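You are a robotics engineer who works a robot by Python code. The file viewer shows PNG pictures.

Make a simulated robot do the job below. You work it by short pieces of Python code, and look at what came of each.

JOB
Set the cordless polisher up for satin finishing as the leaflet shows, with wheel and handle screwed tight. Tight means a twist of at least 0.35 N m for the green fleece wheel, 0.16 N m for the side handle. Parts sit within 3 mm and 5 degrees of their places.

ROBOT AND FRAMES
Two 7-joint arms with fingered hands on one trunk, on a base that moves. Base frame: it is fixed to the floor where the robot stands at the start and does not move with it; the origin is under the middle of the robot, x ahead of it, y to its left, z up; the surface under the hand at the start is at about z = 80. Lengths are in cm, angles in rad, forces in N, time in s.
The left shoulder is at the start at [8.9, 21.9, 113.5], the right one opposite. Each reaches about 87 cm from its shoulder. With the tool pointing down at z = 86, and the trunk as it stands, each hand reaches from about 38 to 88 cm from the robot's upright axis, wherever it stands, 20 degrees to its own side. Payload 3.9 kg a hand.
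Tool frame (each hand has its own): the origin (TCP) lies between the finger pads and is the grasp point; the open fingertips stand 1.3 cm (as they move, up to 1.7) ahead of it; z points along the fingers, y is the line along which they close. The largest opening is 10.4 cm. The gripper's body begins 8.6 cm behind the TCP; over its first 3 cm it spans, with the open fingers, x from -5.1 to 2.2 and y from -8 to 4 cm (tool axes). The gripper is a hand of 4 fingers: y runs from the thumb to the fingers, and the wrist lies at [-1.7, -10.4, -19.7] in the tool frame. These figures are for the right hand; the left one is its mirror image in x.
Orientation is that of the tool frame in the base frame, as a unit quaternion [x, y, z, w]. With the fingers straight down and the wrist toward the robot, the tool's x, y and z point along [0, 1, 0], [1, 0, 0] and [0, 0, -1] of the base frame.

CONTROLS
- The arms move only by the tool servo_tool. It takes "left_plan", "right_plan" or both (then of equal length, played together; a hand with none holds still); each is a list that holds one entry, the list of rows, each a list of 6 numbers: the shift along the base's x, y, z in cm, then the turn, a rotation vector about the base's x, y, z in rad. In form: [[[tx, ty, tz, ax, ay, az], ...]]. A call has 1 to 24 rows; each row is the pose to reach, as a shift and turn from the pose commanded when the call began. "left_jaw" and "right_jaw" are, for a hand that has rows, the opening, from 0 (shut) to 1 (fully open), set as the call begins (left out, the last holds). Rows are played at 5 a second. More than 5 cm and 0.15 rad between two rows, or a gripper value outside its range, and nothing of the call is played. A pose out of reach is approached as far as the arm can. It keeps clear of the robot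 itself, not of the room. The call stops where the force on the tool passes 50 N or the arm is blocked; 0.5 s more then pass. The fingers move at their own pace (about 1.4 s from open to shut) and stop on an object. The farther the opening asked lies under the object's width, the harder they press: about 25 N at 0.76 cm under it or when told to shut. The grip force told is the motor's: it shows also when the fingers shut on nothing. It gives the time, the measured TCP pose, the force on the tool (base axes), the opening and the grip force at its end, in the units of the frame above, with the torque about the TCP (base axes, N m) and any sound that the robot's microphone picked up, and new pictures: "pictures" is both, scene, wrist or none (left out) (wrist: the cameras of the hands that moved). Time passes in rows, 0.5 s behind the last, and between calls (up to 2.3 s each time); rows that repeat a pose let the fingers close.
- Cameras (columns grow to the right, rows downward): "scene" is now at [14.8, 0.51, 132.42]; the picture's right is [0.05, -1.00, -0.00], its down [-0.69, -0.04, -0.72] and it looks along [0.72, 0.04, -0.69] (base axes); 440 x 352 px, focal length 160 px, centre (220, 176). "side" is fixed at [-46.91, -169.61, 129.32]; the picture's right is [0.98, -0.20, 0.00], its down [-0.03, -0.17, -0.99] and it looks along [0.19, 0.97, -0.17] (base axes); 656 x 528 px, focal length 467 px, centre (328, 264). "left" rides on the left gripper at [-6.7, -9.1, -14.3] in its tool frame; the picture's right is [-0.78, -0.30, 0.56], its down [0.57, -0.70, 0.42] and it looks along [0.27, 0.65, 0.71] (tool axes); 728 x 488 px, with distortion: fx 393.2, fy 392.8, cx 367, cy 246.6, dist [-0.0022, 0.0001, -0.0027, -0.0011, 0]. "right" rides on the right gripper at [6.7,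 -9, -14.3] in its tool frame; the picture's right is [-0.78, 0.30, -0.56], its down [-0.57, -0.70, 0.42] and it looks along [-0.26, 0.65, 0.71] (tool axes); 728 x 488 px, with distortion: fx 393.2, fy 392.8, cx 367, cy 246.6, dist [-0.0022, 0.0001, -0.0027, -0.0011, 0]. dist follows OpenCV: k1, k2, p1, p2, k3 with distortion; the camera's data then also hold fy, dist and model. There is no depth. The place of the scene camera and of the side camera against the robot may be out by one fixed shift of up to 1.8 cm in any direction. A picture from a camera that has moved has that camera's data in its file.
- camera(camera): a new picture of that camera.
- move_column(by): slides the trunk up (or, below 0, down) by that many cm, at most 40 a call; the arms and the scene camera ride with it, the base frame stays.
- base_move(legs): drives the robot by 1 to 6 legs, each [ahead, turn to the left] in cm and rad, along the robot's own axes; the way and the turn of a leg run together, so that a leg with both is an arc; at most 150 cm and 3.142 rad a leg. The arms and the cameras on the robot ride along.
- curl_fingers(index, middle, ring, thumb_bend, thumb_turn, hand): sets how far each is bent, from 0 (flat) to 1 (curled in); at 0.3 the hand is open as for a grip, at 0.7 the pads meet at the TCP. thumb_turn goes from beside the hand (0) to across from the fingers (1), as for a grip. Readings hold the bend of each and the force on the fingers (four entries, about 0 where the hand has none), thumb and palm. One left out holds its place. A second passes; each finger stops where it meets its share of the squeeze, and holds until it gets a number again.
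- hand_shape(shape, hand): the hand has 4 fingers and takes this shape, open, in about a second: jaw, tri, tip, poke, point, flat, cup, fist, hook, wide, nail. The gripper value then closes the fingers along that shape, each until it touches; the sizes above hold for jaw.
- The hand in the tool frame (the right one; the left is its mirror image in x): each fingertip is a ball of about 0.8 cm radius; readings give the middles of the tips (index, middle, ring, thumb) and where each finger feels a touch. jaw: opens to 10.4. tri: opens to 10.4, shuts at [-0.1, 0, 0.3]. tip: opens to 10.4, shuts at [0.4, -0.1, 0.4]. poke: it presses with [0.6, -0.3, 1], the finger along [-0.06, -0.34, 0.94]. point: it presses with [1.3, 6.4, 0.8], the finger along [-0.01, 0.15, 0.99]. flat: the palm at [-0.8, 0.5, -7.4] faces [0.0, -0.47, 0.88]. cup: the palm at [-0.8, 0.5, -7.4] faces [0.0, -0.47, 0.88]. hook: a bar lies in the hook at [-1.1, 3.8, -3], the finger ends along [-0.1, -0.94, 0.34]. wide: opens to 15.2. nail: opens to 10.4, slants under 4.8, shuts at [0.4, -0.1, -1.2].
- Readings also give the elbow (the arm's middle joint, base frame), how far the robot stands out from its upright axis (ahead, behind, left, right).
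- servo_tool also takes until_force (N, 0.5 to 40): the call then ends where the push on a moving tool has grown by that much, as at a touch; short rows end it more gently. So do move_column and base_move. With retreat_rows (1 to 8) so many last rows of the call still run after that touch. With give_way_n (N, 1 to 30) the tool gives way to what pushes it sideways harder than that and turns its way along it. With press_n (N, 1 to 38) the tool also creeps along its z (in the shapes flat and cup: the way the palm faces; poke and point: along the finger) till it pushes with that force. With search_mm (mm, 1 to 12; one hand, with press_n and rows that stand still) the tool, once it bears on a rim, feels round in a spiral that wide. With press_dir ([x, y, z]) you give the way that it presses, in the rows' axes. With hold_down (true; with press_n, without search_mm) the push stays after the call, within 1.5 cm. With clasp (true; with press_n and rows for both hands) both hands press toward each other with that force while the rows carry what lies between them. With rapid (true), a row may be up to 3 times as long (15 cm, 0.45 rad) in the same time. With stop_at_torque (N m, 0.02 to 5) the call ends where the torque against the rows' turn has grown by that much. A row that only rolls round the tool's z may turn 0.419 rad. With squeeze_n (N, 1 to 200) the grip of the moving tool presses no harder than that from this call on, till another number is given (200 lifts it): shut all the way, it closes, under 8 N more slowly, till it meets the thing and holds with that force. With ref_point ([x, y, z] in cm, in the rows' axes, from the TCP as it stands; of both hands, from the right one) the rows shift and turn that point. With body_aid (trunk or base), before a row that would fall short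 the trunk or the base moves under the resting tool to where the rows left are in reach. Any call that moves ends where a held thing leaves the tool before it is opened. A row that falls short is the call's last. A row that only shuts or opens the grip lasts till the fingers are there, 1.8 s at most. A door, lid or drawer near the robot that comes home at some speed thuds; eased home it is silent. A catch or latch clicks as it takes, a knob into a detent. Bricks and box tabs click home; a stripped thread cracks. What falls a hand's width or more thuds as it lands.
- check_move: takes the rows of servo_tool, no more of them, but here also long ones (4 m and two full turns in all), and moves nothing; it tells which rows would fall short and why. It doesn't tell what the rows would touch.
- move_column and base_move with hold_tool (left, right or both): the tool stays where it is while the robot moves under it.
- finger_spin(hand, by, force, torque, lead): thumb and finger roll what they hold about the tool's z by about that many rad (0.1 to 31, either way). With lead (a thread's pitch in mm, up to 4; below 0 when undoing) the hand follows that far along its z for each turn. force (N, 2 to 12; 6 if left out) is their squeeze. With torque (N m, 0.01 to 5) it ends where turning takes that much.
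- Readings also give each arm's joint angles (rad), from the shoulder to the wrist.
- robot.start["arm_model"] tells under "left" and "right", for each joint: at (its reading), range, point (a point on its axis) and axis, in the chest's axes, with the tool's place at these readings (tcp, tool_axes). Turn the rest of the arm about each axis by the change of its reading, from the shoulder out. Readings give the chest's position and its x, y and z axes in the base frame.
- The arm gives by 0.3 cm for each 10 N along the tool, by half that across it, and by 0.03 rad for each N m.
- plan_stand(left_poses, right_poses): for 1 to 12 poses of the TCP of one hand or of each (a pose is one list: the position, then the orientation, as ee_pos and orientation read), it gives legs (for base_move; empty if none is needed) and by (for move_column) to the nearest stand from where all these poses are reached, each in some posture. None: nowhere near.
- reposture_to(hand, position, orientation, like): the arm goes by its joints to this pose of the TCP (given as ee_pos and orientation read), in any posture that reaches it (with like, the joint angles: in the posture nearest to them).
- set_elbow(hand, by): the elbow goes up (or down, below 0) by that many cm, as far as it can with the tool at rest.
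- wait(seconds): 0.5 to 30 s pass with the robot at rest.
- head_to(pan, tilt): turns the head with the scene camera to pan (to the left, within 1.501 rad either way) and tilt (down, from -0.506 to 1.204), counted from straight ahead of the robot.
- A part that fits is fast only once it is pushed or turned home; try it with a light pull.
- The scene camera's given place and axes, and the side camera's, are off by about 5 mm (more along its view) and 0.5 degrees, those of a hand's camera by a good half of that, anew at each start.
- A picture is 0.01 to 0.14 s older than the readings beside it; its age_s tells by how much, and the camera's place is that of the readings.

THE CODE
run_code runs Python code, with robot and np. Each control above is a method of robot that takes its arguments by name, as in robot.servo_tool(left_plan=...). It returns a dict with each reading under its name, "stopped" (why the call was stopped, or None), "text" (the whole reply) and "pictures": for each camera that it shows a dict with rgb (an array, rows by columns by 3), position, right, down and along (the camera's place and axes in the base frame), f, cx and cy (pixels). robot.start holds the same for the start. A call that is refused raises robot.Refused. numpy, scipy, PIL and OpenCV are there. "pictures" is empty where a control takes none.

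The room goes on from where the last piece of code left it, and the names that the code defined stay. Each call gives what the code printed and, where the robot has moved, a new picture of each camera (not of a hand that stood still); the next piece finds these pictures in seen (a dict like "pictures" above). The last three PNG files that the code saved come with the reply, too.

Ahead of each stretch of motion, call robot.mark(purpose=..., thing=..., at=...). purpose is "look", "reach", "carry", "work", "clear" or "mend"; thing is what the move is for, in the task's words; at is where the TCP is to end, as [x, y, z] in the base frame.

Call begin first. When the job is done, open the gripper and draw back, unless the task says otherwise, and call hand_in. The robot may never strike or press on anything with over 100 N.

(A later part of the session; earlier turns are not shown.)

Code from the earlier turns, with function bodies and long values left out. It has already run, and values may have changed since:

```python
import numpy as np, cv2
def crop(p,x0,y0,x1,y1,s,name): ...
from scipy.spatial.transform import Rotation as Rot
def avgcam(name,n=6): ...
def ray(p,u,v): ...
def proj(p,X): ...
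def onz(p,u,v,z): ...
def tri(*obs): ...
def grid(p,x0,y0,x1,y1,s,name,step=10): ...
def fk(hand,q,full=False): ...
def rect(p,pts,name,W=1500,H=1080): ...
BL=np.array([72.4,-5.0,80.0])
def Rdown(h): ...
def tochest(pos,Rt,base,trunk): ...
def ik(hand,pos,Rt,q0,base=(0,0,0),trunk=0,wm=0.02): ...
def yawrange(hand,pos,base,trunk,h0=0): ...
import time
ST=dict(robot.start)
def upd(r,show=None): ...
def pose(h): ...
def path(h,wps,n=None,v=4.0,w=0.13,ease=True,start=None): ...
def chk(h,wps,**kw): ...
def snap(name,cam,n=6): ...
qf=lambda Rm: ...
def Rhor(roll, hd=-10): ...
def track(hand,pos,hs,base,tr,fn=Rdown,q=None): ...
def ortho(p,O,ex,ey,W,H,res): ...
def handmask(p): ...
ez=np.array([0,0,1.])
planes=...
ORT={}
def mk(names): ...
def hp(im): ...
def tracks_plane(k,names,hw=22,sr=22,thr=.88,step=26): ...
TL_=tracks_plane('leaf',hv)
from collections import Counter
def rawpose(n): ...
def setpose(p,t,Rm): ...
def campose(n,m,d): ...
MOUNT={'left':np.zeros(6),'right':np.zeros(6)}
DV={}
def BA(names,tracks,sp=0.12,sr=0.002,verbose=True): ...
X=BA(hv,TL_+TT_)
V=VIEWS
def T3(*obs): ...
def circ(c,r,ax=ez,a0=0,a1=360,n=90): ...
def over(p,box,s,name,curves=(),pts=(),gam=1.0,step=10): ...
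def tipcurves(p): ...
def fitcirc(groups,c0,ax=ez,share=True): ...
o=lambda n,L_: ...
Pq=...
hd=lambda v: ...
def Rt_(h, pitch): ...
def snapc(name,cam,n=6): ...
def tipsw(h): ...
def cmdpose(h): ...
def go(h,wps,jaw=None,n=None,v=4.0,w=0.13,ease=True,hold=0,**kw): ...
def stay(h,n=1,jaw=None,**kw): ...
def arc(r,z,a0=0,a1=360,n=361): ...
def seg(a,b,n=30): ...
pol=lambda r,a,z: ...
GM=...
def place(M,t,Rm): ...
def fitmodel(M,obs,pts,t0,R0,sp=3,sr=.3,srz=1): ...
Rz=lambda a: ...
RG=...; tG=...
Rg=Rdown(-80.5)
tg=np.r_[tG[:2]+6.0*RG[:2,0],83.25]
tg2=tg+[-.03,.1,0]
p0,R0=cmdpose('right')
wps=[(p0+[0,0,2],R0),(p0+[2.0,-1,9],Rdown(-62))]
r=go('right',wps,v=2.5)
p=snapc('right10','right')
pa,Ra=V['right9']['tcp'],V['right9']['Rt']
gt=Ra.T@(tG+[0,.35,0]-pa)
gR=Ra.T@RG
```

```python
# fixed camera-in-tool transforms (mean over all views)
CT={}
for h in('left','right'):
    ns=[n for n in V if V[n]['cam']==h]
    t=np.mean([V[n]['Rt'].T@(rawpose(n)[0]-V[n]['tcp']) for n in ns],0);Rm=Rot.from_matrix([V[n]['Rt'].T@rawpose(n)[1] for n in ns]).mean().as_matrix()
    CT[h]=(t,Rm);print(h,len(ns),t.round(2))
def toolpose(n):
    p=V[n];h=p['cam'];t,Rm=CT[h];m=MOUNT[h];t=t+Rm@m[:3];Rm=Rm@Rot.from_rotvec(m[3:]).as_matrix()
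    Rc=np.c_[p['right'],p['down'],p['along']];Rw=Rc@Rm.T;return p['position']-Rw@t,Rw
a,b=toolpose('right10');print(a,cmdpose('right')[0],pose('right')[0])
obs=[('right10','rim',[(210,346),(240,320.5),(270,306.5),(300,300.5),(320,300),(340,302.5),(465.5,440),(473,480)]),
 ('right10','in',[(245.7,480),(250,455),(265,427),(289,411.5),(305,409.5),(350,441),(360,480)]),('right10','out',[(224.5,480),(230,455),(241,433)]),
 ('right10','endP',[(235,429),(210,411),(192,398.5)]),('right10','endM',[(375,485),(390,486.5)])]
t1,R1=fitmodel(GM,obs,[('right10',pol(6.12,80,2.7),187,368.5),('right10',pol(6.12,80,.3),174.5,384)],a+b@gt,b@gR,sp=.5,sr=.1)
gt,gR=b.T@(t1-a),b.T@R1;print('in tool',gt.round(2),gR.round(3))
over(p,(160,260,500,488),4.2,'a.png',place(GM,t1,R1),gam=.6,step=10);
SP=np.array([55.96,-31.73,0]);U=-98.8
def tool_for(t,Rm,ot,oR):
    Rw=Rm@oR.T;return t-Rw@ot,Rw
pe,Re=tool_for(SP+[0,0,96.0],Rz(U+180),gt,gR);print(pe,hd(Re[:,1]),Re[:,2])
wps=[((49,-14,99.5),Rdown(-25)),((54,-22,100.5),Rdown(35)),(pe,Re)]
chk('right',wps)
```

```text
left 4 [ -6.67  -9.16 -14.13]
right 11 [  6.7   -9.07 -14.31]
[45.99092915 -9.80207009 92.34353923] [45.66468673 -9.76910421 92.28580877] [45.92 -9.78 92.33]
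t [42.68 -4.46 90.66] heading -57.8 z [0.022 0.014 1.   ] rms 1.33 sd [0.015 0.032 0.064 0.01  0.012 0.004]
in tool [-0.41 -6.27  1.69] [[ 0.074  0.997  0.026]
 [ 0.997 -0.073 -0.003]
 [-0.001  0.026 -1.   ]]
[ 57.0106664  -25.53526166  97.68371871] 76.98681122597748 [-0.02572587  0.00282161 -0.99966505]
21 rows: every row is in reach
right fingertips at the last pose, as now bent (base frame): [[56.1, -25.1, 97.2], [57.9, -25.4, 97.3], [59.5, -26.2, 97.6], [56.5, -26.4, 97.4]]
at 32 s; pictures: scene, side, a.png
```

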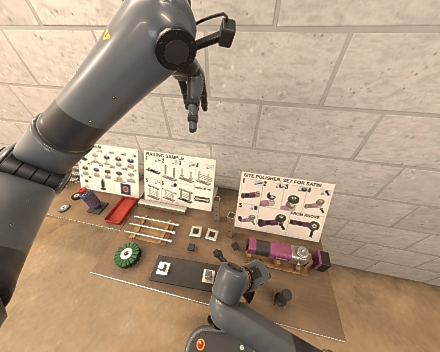

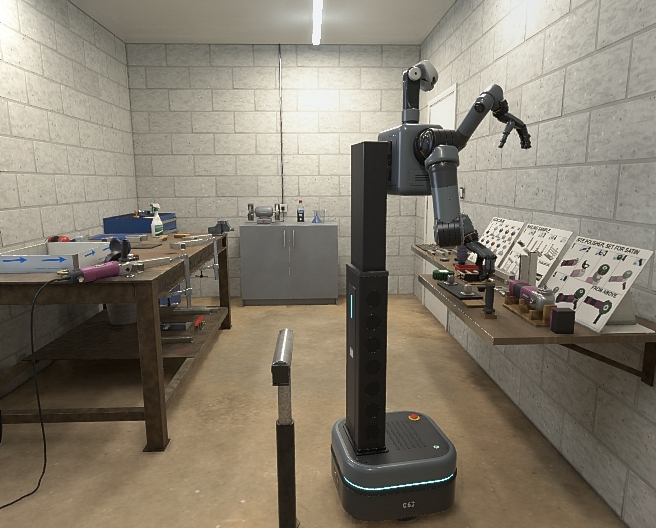

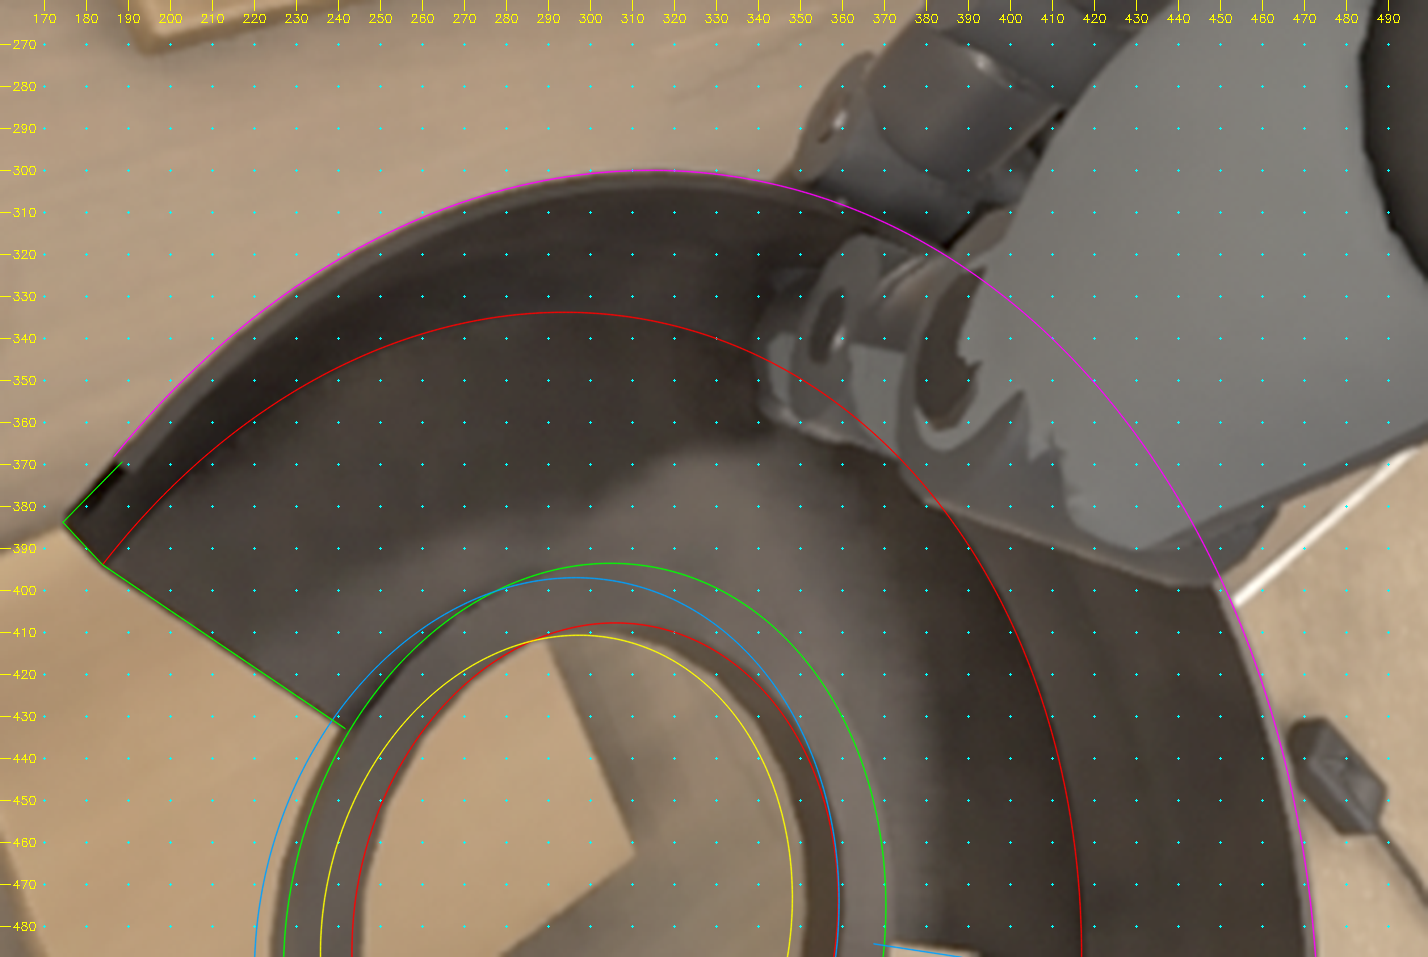

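```python
r=go('right',wps)
p=snapc('right11','right');a,b=toolpose('right11')
print(a,cmdpose('right')[0])
over(p,(0,0,728,488),2,'a.png',place(GM,a+b@gt,b@gR)+[circ(*Pq[k]) for k in Pq],gam=.7,step=50);
over(p,(160,300,420,488),5.5,'b.png',[circ(*Pq[k]) for k in Pq],gam=.7,step=10);
```

```text
right pos [ 56.95 -25.61  97.55] y [ 0.217  0.976 -0.   ] z [-0.02   0.004 -1.   ] F [0.2, -0.5, -1.9] T [0.03, 0.0, 0.0] open 0.01 grip 25.2 ff [16.7, 5.0, 1.7, 0.0, 23.8, 0.0]
   tips [[0.7, 0.28, 0.39], [-1.08, 0.42, 0.27], [-2.88, -0.07, -0.07], [0.12, -0.86, 0.33]] q [0.881, 1.466, -1.45, 1.972, 2.042, -0.55, -1.103] elbow [32.98, -49.02, 139.85]
   stopped: None | t 36.4 base [12.45, 0.26, -0.004] chest [13.3, -0.04, 140.07]
    ["right joints allow a turn about the tool's z of: [0.175, -2.967]"]
[ 57.07142018 -25.6969311   97.71284776] [ 56.97579273 -25.57474057  97.69571915]
at 36 s; pictures: scene, right, side, a.png, b.png
```

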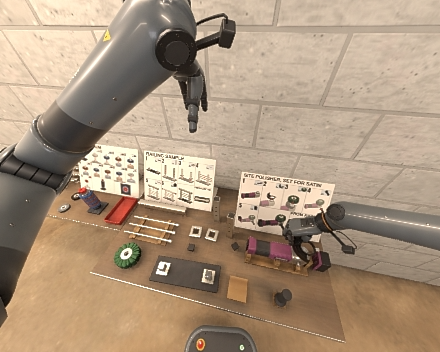

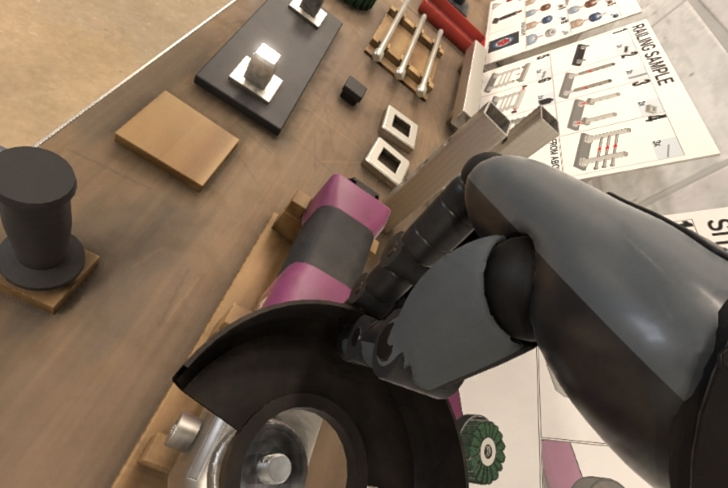

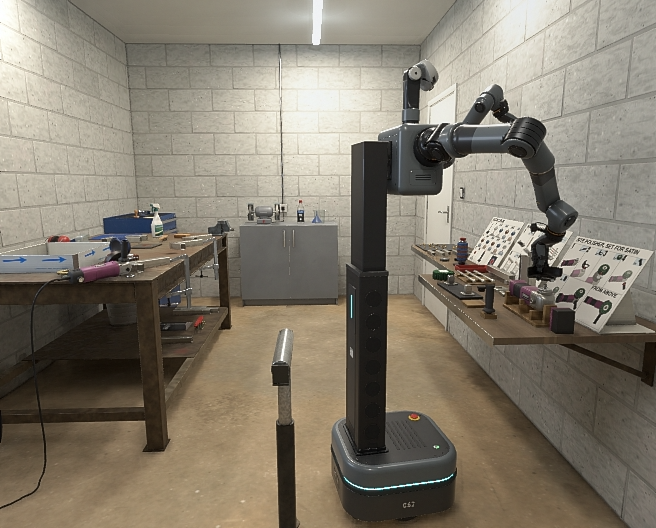

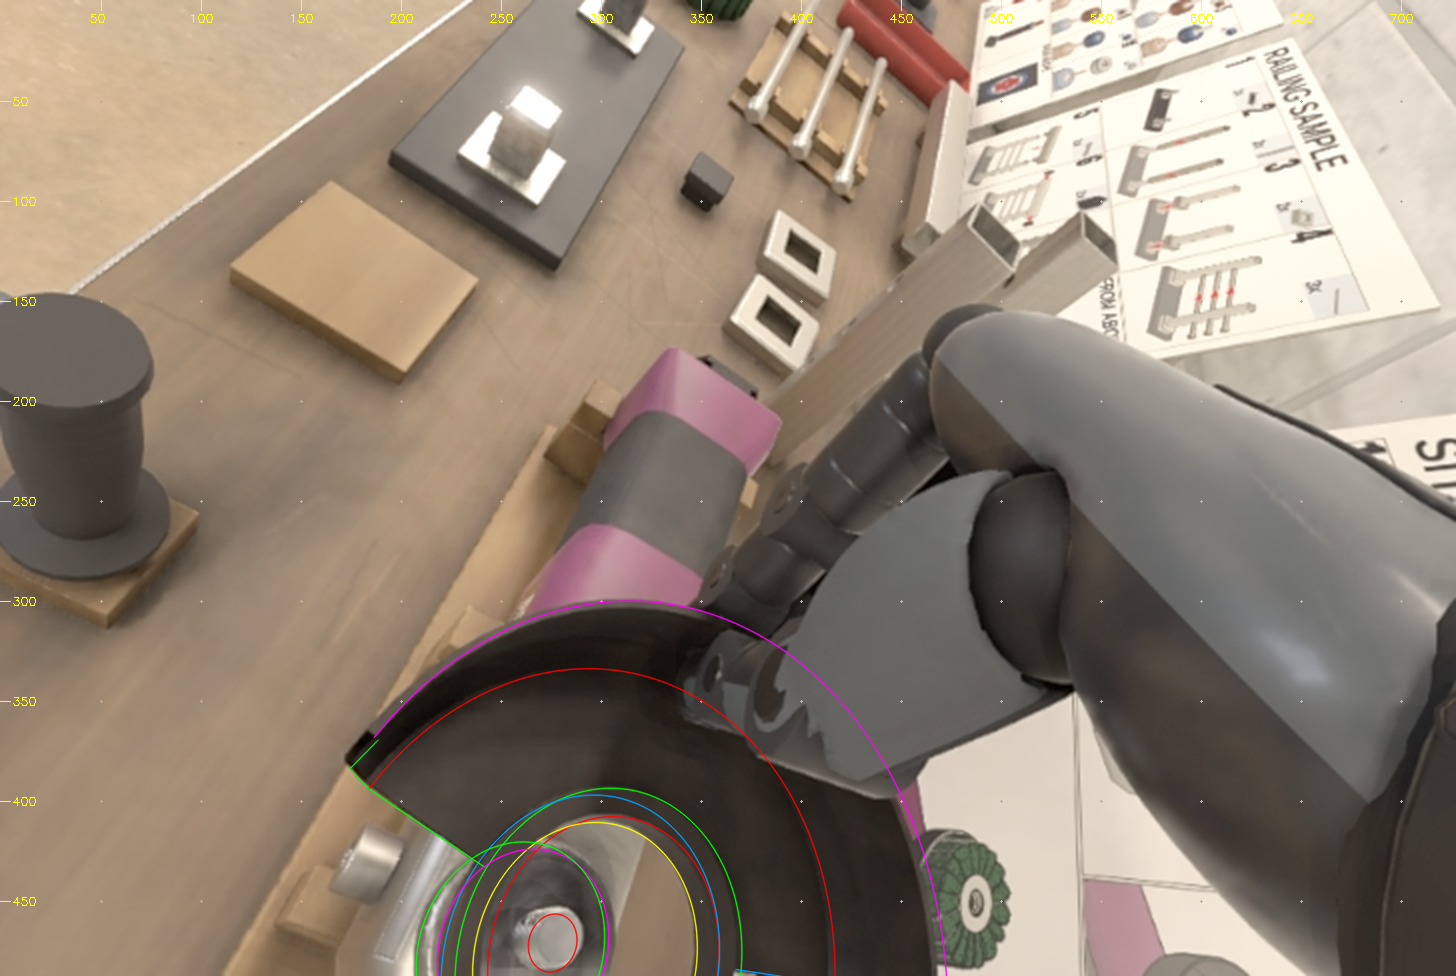

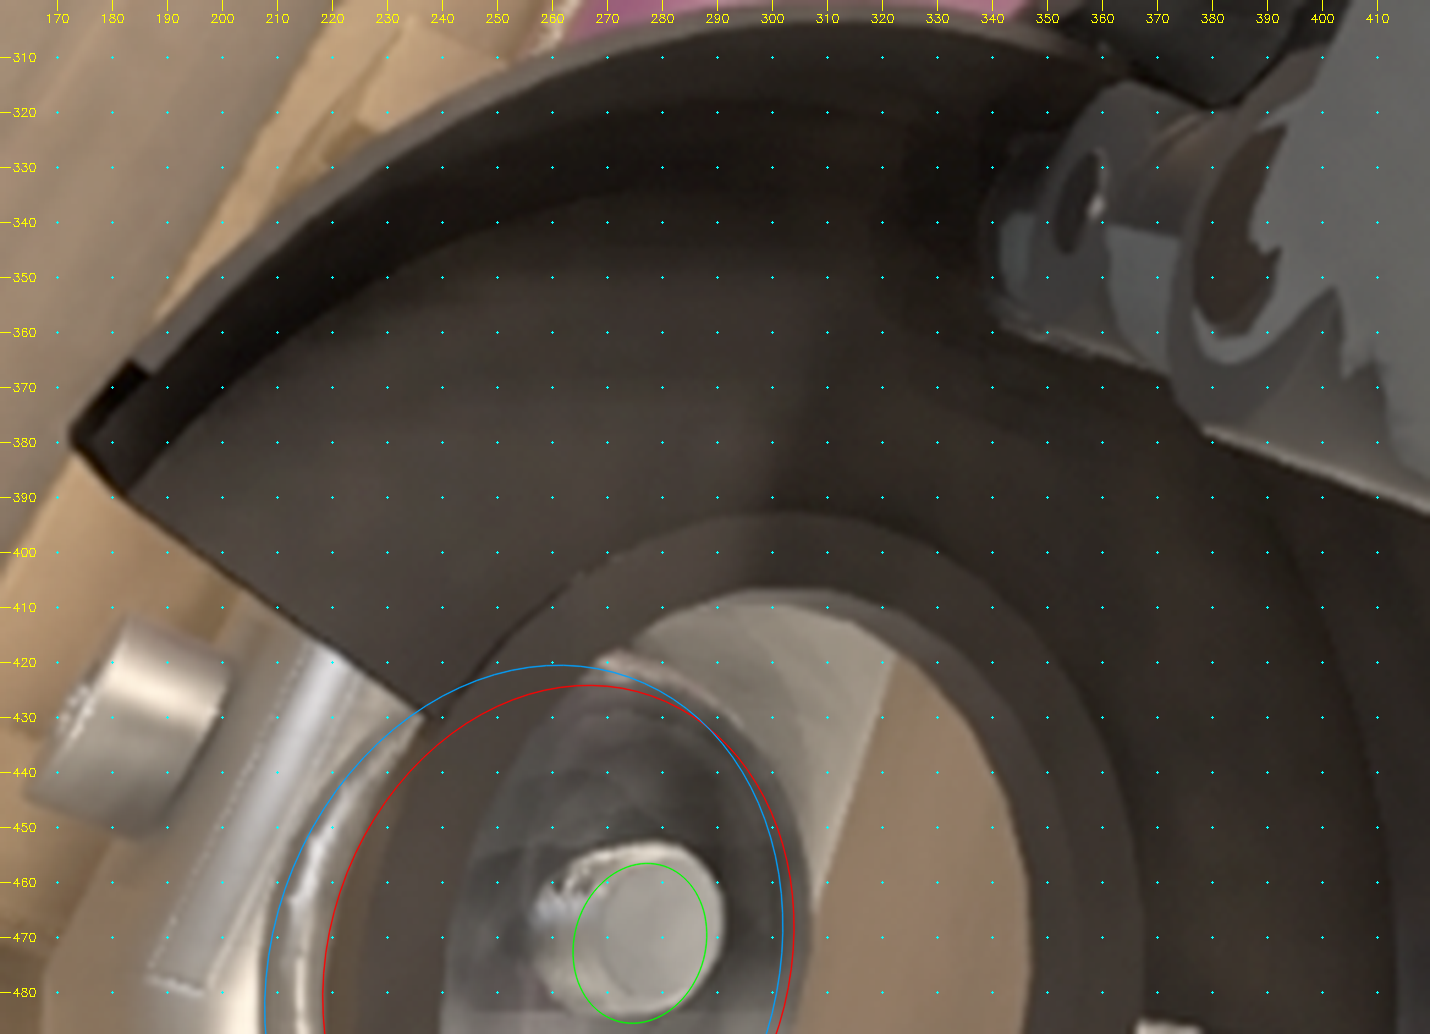

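```python
hv=[n for n in V if V[n]['cam'] in('left','right')]
planes['table']=(np.array([75,25,79.5]),np.array([0,-1.,0]),np.array([-1.,0,0]),1000,620,.07)
nl=np.array([-0.85437819,0.13482893,0.50185562]);cl=np.median(X[:len(TL_)],0);exl=np.cross(ez,nl);exl/=np.linalg.norm(exl);upl=np.cross(nl,exl)
if exl[1]>0:exl=-exl
if upl[2]<0:upl=-upl
O=BL+30*upl;O=O-nl*((O-cl)@nl);planes['leaf']=(O,exl,-upl,860,610,.05)
mk(hv)
TL_=tracks_plane('leaf',hv,sr=10);TT_=tracks_plane('table',hv,sr=6,step=22)
for T in(TL_,TT_):print(len(T),Counter(o[0] for t in T for o in t[2]))
over(V['right11'],(100,60,300,210),7,'a.png',gam=.9,step=10);
over(V['right10'],(130,230,330,488),5,'b.png',gam=.9,step=10);
over(V['right11'],(0,130,120,330),6,'c.png',gam=.7,step=10);
```

```text
263 Counter({'right2': 235, 'right0': 230, 'right1': 230, 'left1': 183, 'right3': 142, 'left3': 118, 'left2': 112, 'left0': 90, 'right10': 30, 'right4': 29, 'right11': 4})
220 Counter({'left1': 132, 'left0': 129, 'right11': 50, 'right6': 41, 'right7': 40, 'right4': 38, 'right10': 31, 'right9': 30, 'right8': 29, 'right3': 25, 'left2': 24, 'left3': 20, 'right5': 16, 'right0': 8, 'right1': 8, 'right2': 1})
at 36 s; pictures: a.png, b.png, c.png
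```

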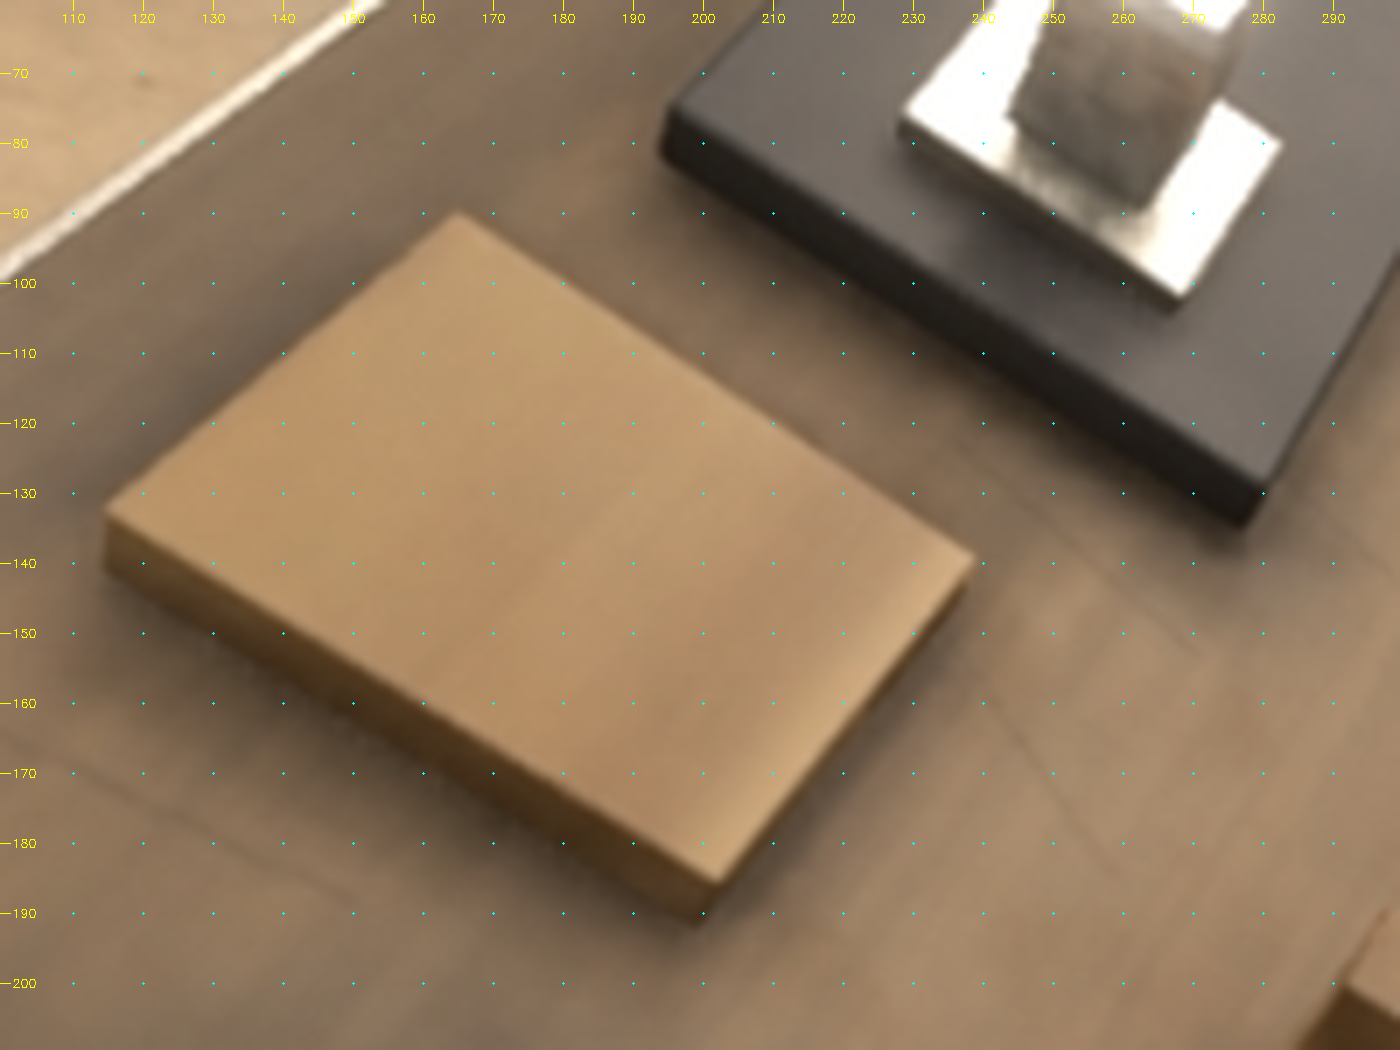

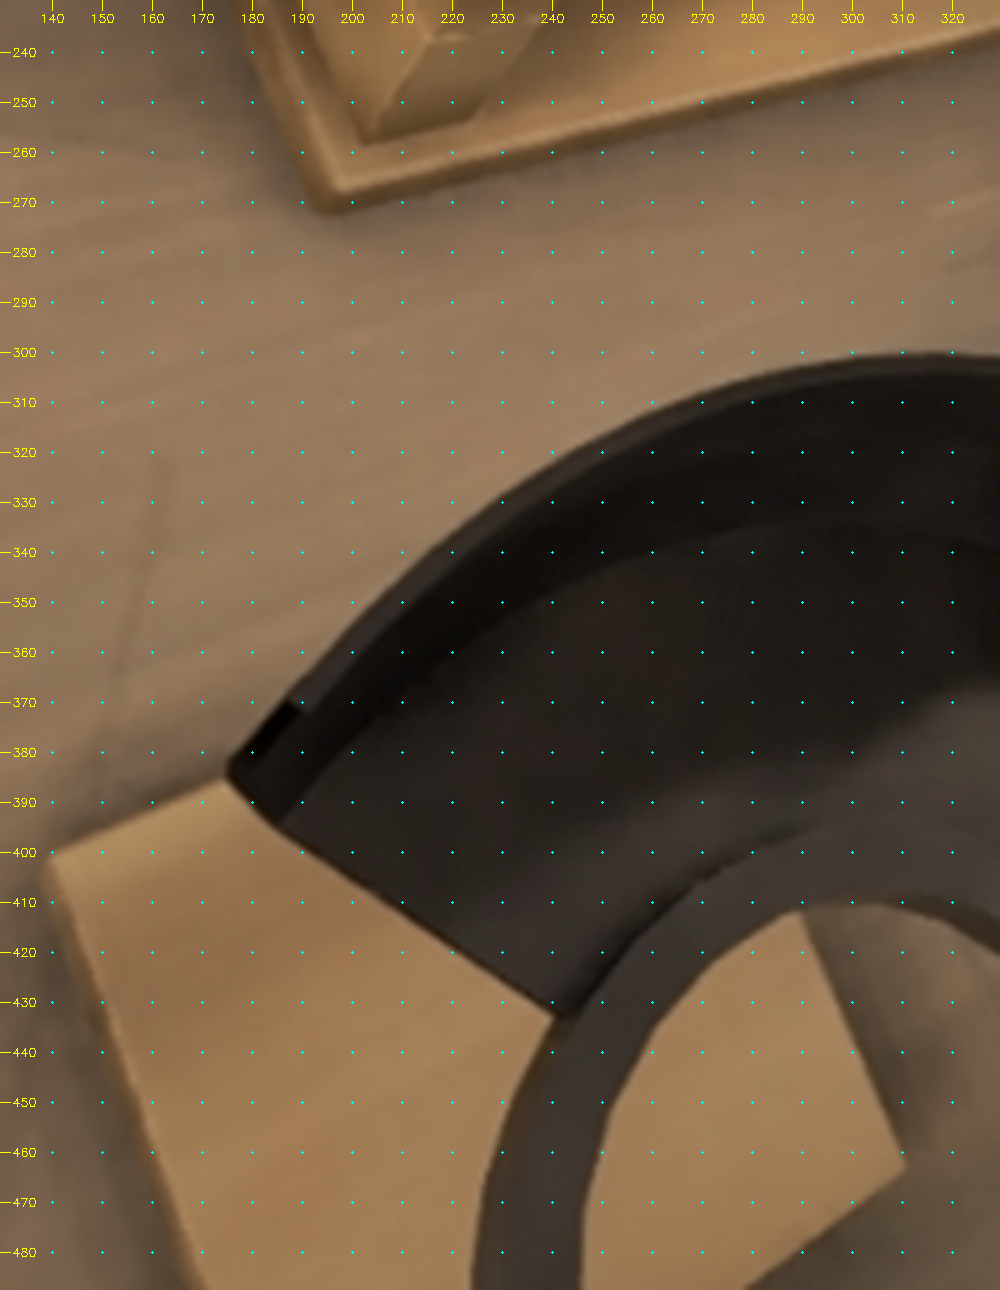

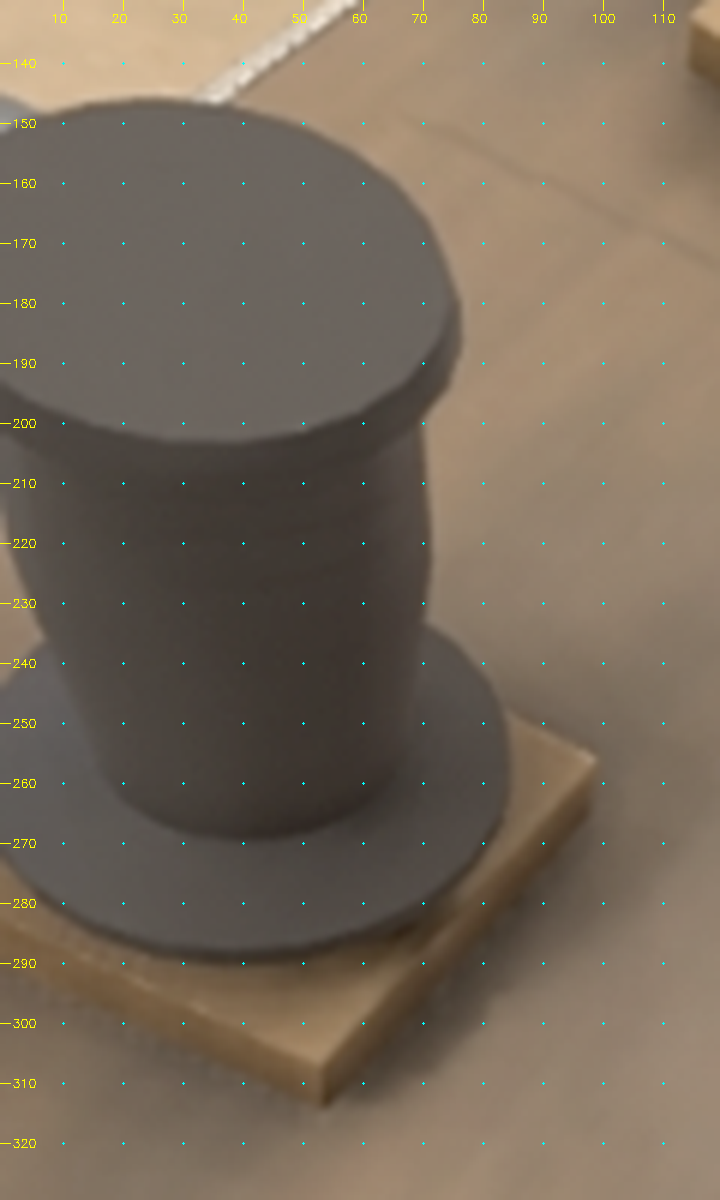

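```python
MAN=[[('right11',238.8,139.4),('right10',139.3,401),('right4',129.5,373.5),('left0',672.5,404.5),('right9',162,368)],
 [('right11',114.3,132.3),('right10',311,463)],
 [('right11',202,185.5),('right9',293,265),('right7',339,238),('right8',287.5,272.5)],
 [('right11',165,89.5),('right7',414,449)],
 [('right11',280.5,128.3),('left0',605,391.5)],
 [('right11',278.7,468),('right0',253.1,369.7),('right4',428.2,82.3)],
 [('right10',197,268),('right4',176,256),('right3',122,301.5),('right0',11,299.5),('right5',168,235)]]
def man():return [('m',T3(*o_)[0],o_) for o_ in MAN]
X=BA(hv,TL_+TT_+man()*3);print(X[-len(MAN):].round(2))
Xl=X[:len(TL_)];n_=np.linalg.svd(Xl-Xl.mean(0))[2][2];print('leaf',n_,hd(n_))
print('table z',np.percentile(X[len(TL_):len(TL_)+len(TT_),2],[10,25,50,75,90]))
Pq=fitcirc([('flange',2.1,92.5,o('right0',[(226.6,372),(247,394.7),(247,350.7),(267.8,372),(233,388.5),(262,388),(233,357),(262,357)])+o('right4',[(435,105),(428,112.5),(420,111),(410,104),(402,92),(401,82),(407,78)])+o('right11',[(307,465),(303,446),(290,429),(305,484)])),
 ('pin',.55,94.3,o('right0',[(253,363.6),(253,375.7),(247.3,370),(259,370)])+o('right4',[(424,79.5),(426,84.5),(431,87.5)])+o('right11',[(291.3,467),(279,452.7),(277,483.5),(266,469)])),
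 ('collar',2.3,91.7,o('right0',[(221,374),(243,399.3),(228,392),(225,361)])+o('right4',[(392.5,89),(400,106),(412,117),(422,120)])+o('right11',[(211,475),(215,452),(226,435),(272,418)]))],(56,-31.5,0))
a,b=toolpose('right11');print(a,cmdpose('right')[0])
obs=[('right11','rim',[(210,339.5),(240,318),(270,305.5),(300,300.5),(340,303)]),
 ('right11','in',[(240.3,480),(245,455),(260,428),(280,411),(302,406.5),(330,413),(350,440)]),('right11','out',[(242,428),(265,404.5),(300,392.5),(330,397),(355,421),(367,460)]),
 ('right11','inb',[(347,475),(342,447),(323,419),(300,409.5)]),
 ('right11','endP',[(235,429),(210,410.5),(190,395.5)]),('right11','endM',[(370,485),(378,486)])]
t1,R1=fitmodel(GM,obs,[('right11',pol(6.12,80,2.7),183.5,364.5),('right11',pol(6.12,80,.3),171.7,379)],a+b@gt,b@gR,sp=.3,sr=.05)
gt,gR=b.T@(t1-a),b.T@R1;print('in tool',gt.round(2))
over(V['right11'],(160,280,480,488),4.5,'b.png',place(GM,t1,R1)+[circ(*Pq[k]) for k in Pq],gam=.6,step=10);
```

```text
left0 225 med err 0.05 d [ 0.11 -0.06 -0.12] [-0.0008 -0.0009 -0.0002]
right0 244 med err 0.03 d [-0.02  0.   -0.05] [-0.0004  0.0002  0.0003]
left1 315 med err 0.05 d [0.01 0.01 0.11] [-0.0002 -0.0002  0.0007]
right1 238 med err 0.03 d [-0.02  0.01  0.11] [-0.0004 -0.0008 -0.0003]
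right2 236 med err 0.03 d [ 0.1  -0.   -0.06] [-0.0005  0.0001  0.0005]
left2 136 med err 0.04 d [-0.07  0.05  0.03] [ 0.0007  0.0013 -0.0005]
right3 170 med err 0.05 d [-0.05 -0.02 -0.  ] [-0.0002 -0.0001  0.0003]
left3 138 med err 0.04 d [-0.04 -0.02 -0.01] [-0.0002 -0.0001 -0.0005]
right4 76 med err 0.1 d [ 0.03 -0.02  0.01] [ 0.0006 -0.0011 -0.0003]
right5 19 med err 0.39 d [-0.    0.03  0.02] [-0.0002 -0.0001  0.0006]
right6 41 med err 0.14 d [-0.09  0.06 -0.02] [-0.0003 -0.0011  0.0018]
right7 46 med err 0.18 d [-0.02  0.05 -0.02] [0.0006 0.0026 0.0006]
right8 32 med err 0.21 d [ 0.12  0.1  -0.01] [-0.0014 -0.0014 -0.0011]
right9 36 med err 0.2 d [ 0.06 -0.11  0.04] [ 0.0027  0.0002 -0.001 ]
right10 70 med err 0.1 d [-0.04 -0.08 -0.07] [-0.0011  0.0004 -0.0001]
right11 72 med err 0.09 d [-0.04 -0.04 -0.03] [ 0.0001  0.0012 -0.0011]
cost 434.5164726866249 it 40 {'left': array([ 0.0427, -0.1094,  0.0098,  0.0037,  0.0049,  0.0002]), 'right': array([-0.2265,  0.2157,  0.0389,  0.0033, -0.0024,  0.0013])}
[[ 48.85  -2.72  80.73]
 [ 39.85  -8.85  80.78]
 [ 47.7  -10.06  80.78]
 [ 41.05  -1.49  80.82]
 [ 52.22   1.42  81.12]
 [ 55.93 -31.69  93.13]
 [ 54.59  -9.31  80.47]]
leaf [-0.85510951  0.13571762  0.50036831] 170.9815956182006
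table z [79.51647636 79.59713733 80.02922547 80.82932367 81.4473258 ]
flange [ 55.94 -31.68  91.59] 2.06
pin [ 55.94 -31.68  93.14] 0.58
collar [ 55.94 -31.68  90.83] 2.34
rms 0.61
[ 57.01829618 -25.74276181  97.67433431] [ 56.97579273 -25.57474057  97.69571915]
t [ 55.91 -31.92  95.81] heading 80.7 z [-0.02  -0.016  1.   ] rms 0.71 sd [0.028 0.021 0.073 0.01  0.01  0.004]
in tool [-0.31 -6.27  1.86]
at 36 s; pictures: scene, side, b.png
```

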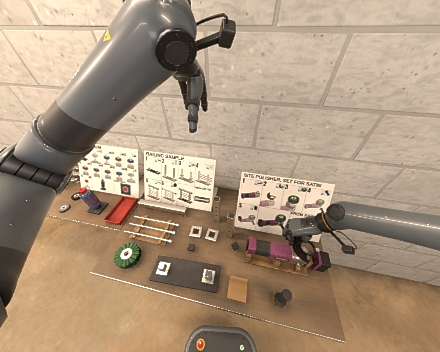

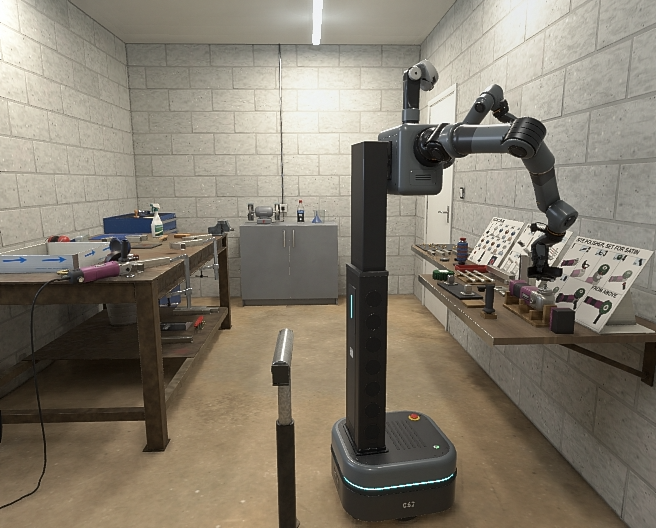

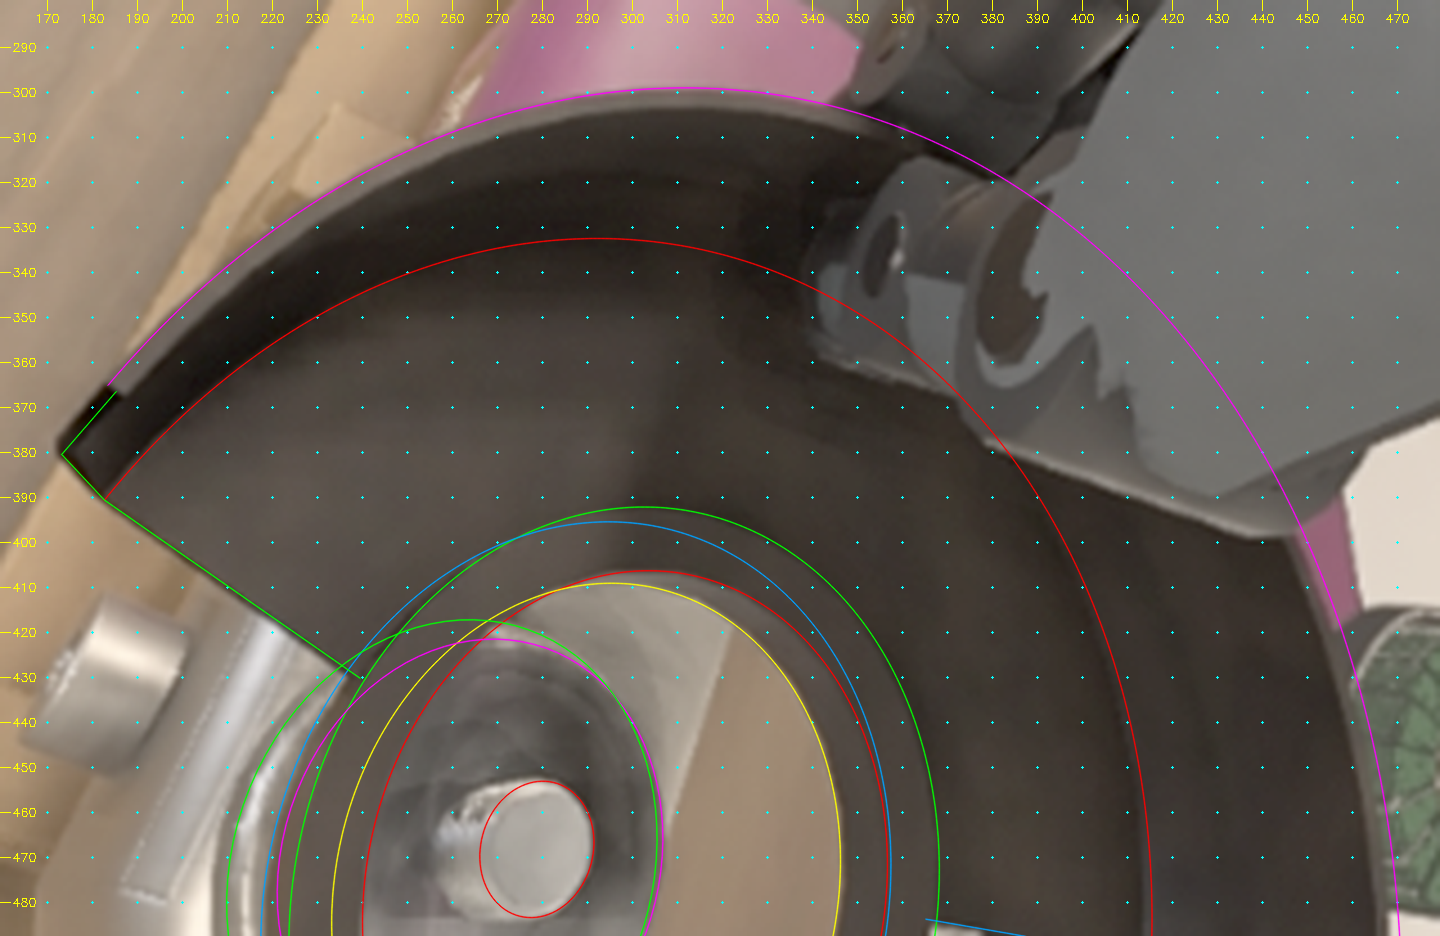

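```python
SP=np.array([55.94,-31.68,0]);U=-99.0
off=cmdpose('right')[0]-a   # commanded minus camera-derived TCP
Rtar=Rz(U+180)
Rc=Rot.from_rotvec(.7*Rot.from_matrix(Rtar@R1.T).as_rotvec()).as_matrix()@R1
dR=cmdpose('right')[1]@b.T
def gpose(z):
    pp,RR=tool_for(SP+[0,0,z],Rc,gt,gR);return pp+off,dR@RR
r=go('right',[gpose(93.6),gpose(92.6),gpose(90.7)],n=11,until_force=5)
p=snapc('right12','right');a2,b2=toolpose('right12');print('ring top',(a2+b2@gt).round(2))
over(p,(160,280,480,488),4.5,'b.png',place(GM,a2+b2@gt,b2@gR)+[circ(*Pq[k]) for k in Pq],gam=.6,step=10);
```

```text
right pos [ 57.   -25.29  92.64] y [ 0.212  0.977 -0.02 ] z [-0.038 -0.012 -0.999] F [0.1, 0.3, 0.6] T [0.0, 0.0, 0.07] open 0.01 grip 24.8 ff [16.8, 5.5, 2.3, 0.0, 24.7, 0.1]
   tips [[0.7, 0.28, 0.39], [-1.08, 0.42, 0.27], [-2.96, 0.0, 0.02], [0.0, -0.86, 0.37]] q [0.841, 1.335, -1.489, 1.843, 2.014, -0.52, -1.138] elbow [34.63, -48.03, 136.85]
   stopped: None | t 39.2 base [12.45, 0.26, -0.004] chest [13.25, -0.01, 140.04]
    ["right joints allow a turn about the tool's z of: [0.175, -2.967]"]
ring top [ 55.85 -31.52  90.75]
at 39 s; pictures: scene, right, side, b.png
```

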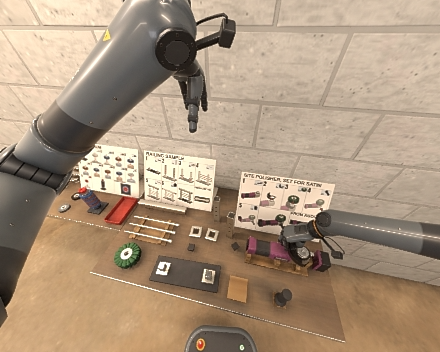

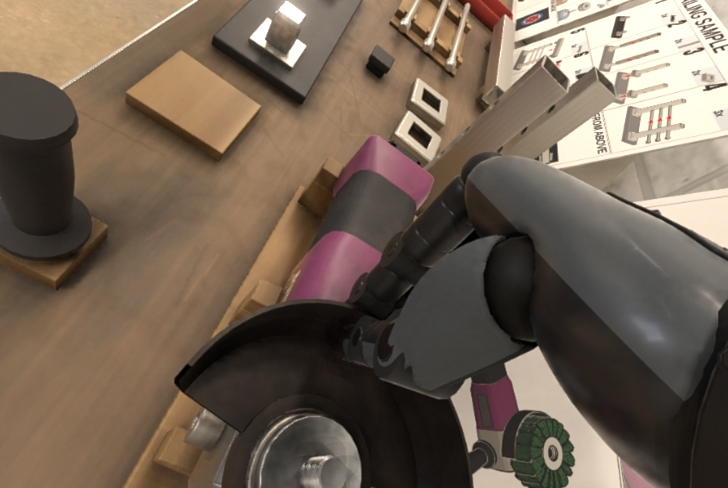

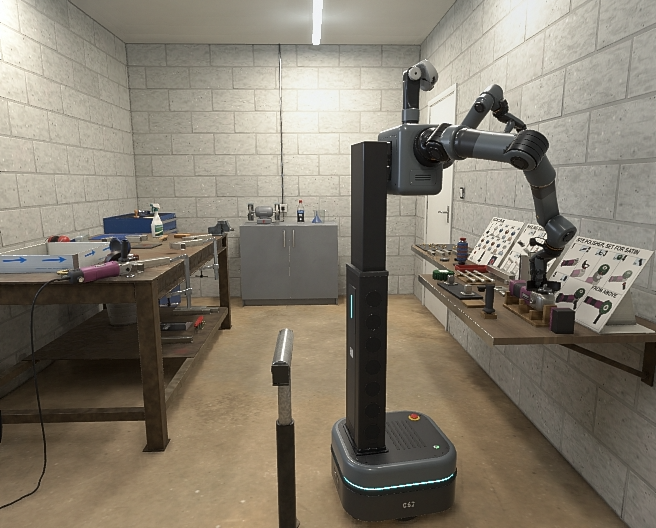

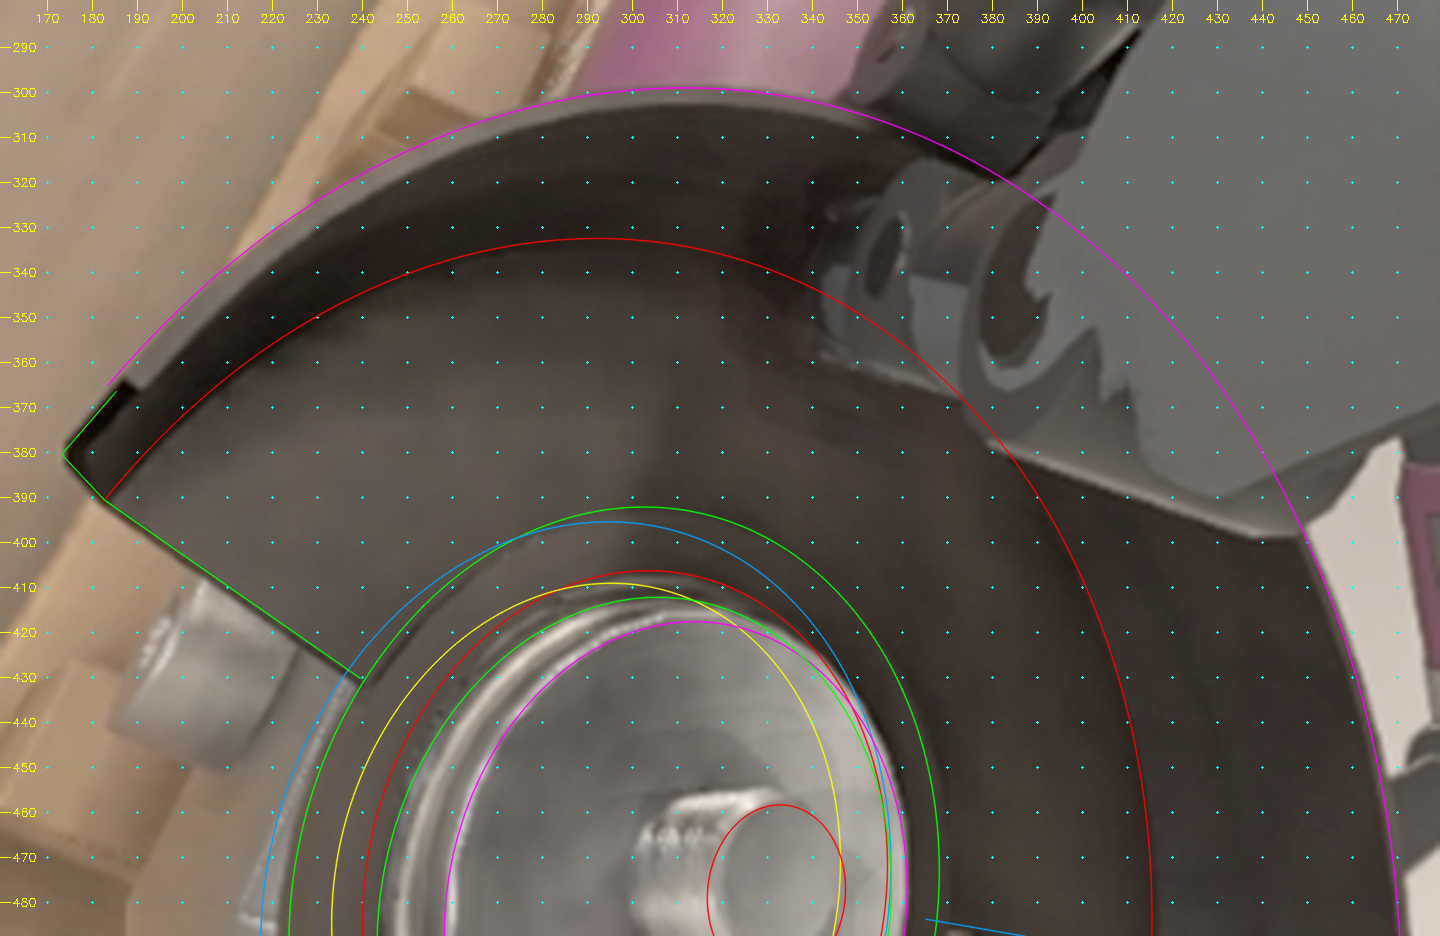

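```python
def addview(n,manual=(),verbose=False):
    global hv,TL_,TT_,X
    mk([n]);hv=[k for k in V if V[k]['cam'] in('left','right')]
    for k in hv:
        if (k,'leaf') not in ORT:mk([k])
    TL_=tracks_plane('leaf',hv,sr=10);TT_=tracks_plane('table',hv,sr=6,step=22)
    X=BA(hv,TL_+TT_+man()*3,verbose=verbose);print(n,'obs',sum(o_[0]==n for t in TL_+TT_+man() for o_ in t[2]),DV[n].round(3))
t=time.time();addview('right12');print(time.time()-t)
p=V['right12']
over(p,(200,380,390,488),7.5,'a.png',[],gam=.5,step=10);
over(p,(200,380,390,488),7.5,'b.png',[circ(*Pq[k]) for k in Pq],gam=.5,step=10);
over(V['right4'],(370,60,460,180),9,'c.png',[circ(SP+[0,0,z],2.36) for z in(90.8,90.4,90.0,89.6)],gam=.9);
```

```text
cost 555.424353514557 it 28 {'left': array([ 0.1016, -0.1183, -0.1181,  0.0043,  0.0029,  0.0022]), 'right': array([-0.1728,  0.3554,  0.0269,  0.0041, -0.0049,  0.0038])}
right12 obs 124 [-0.018 -0.013  0.073 -0.001 -0.    -0.001]
4.738976001739502
at 39 s; pictures: a.png, b.png, c.png
```

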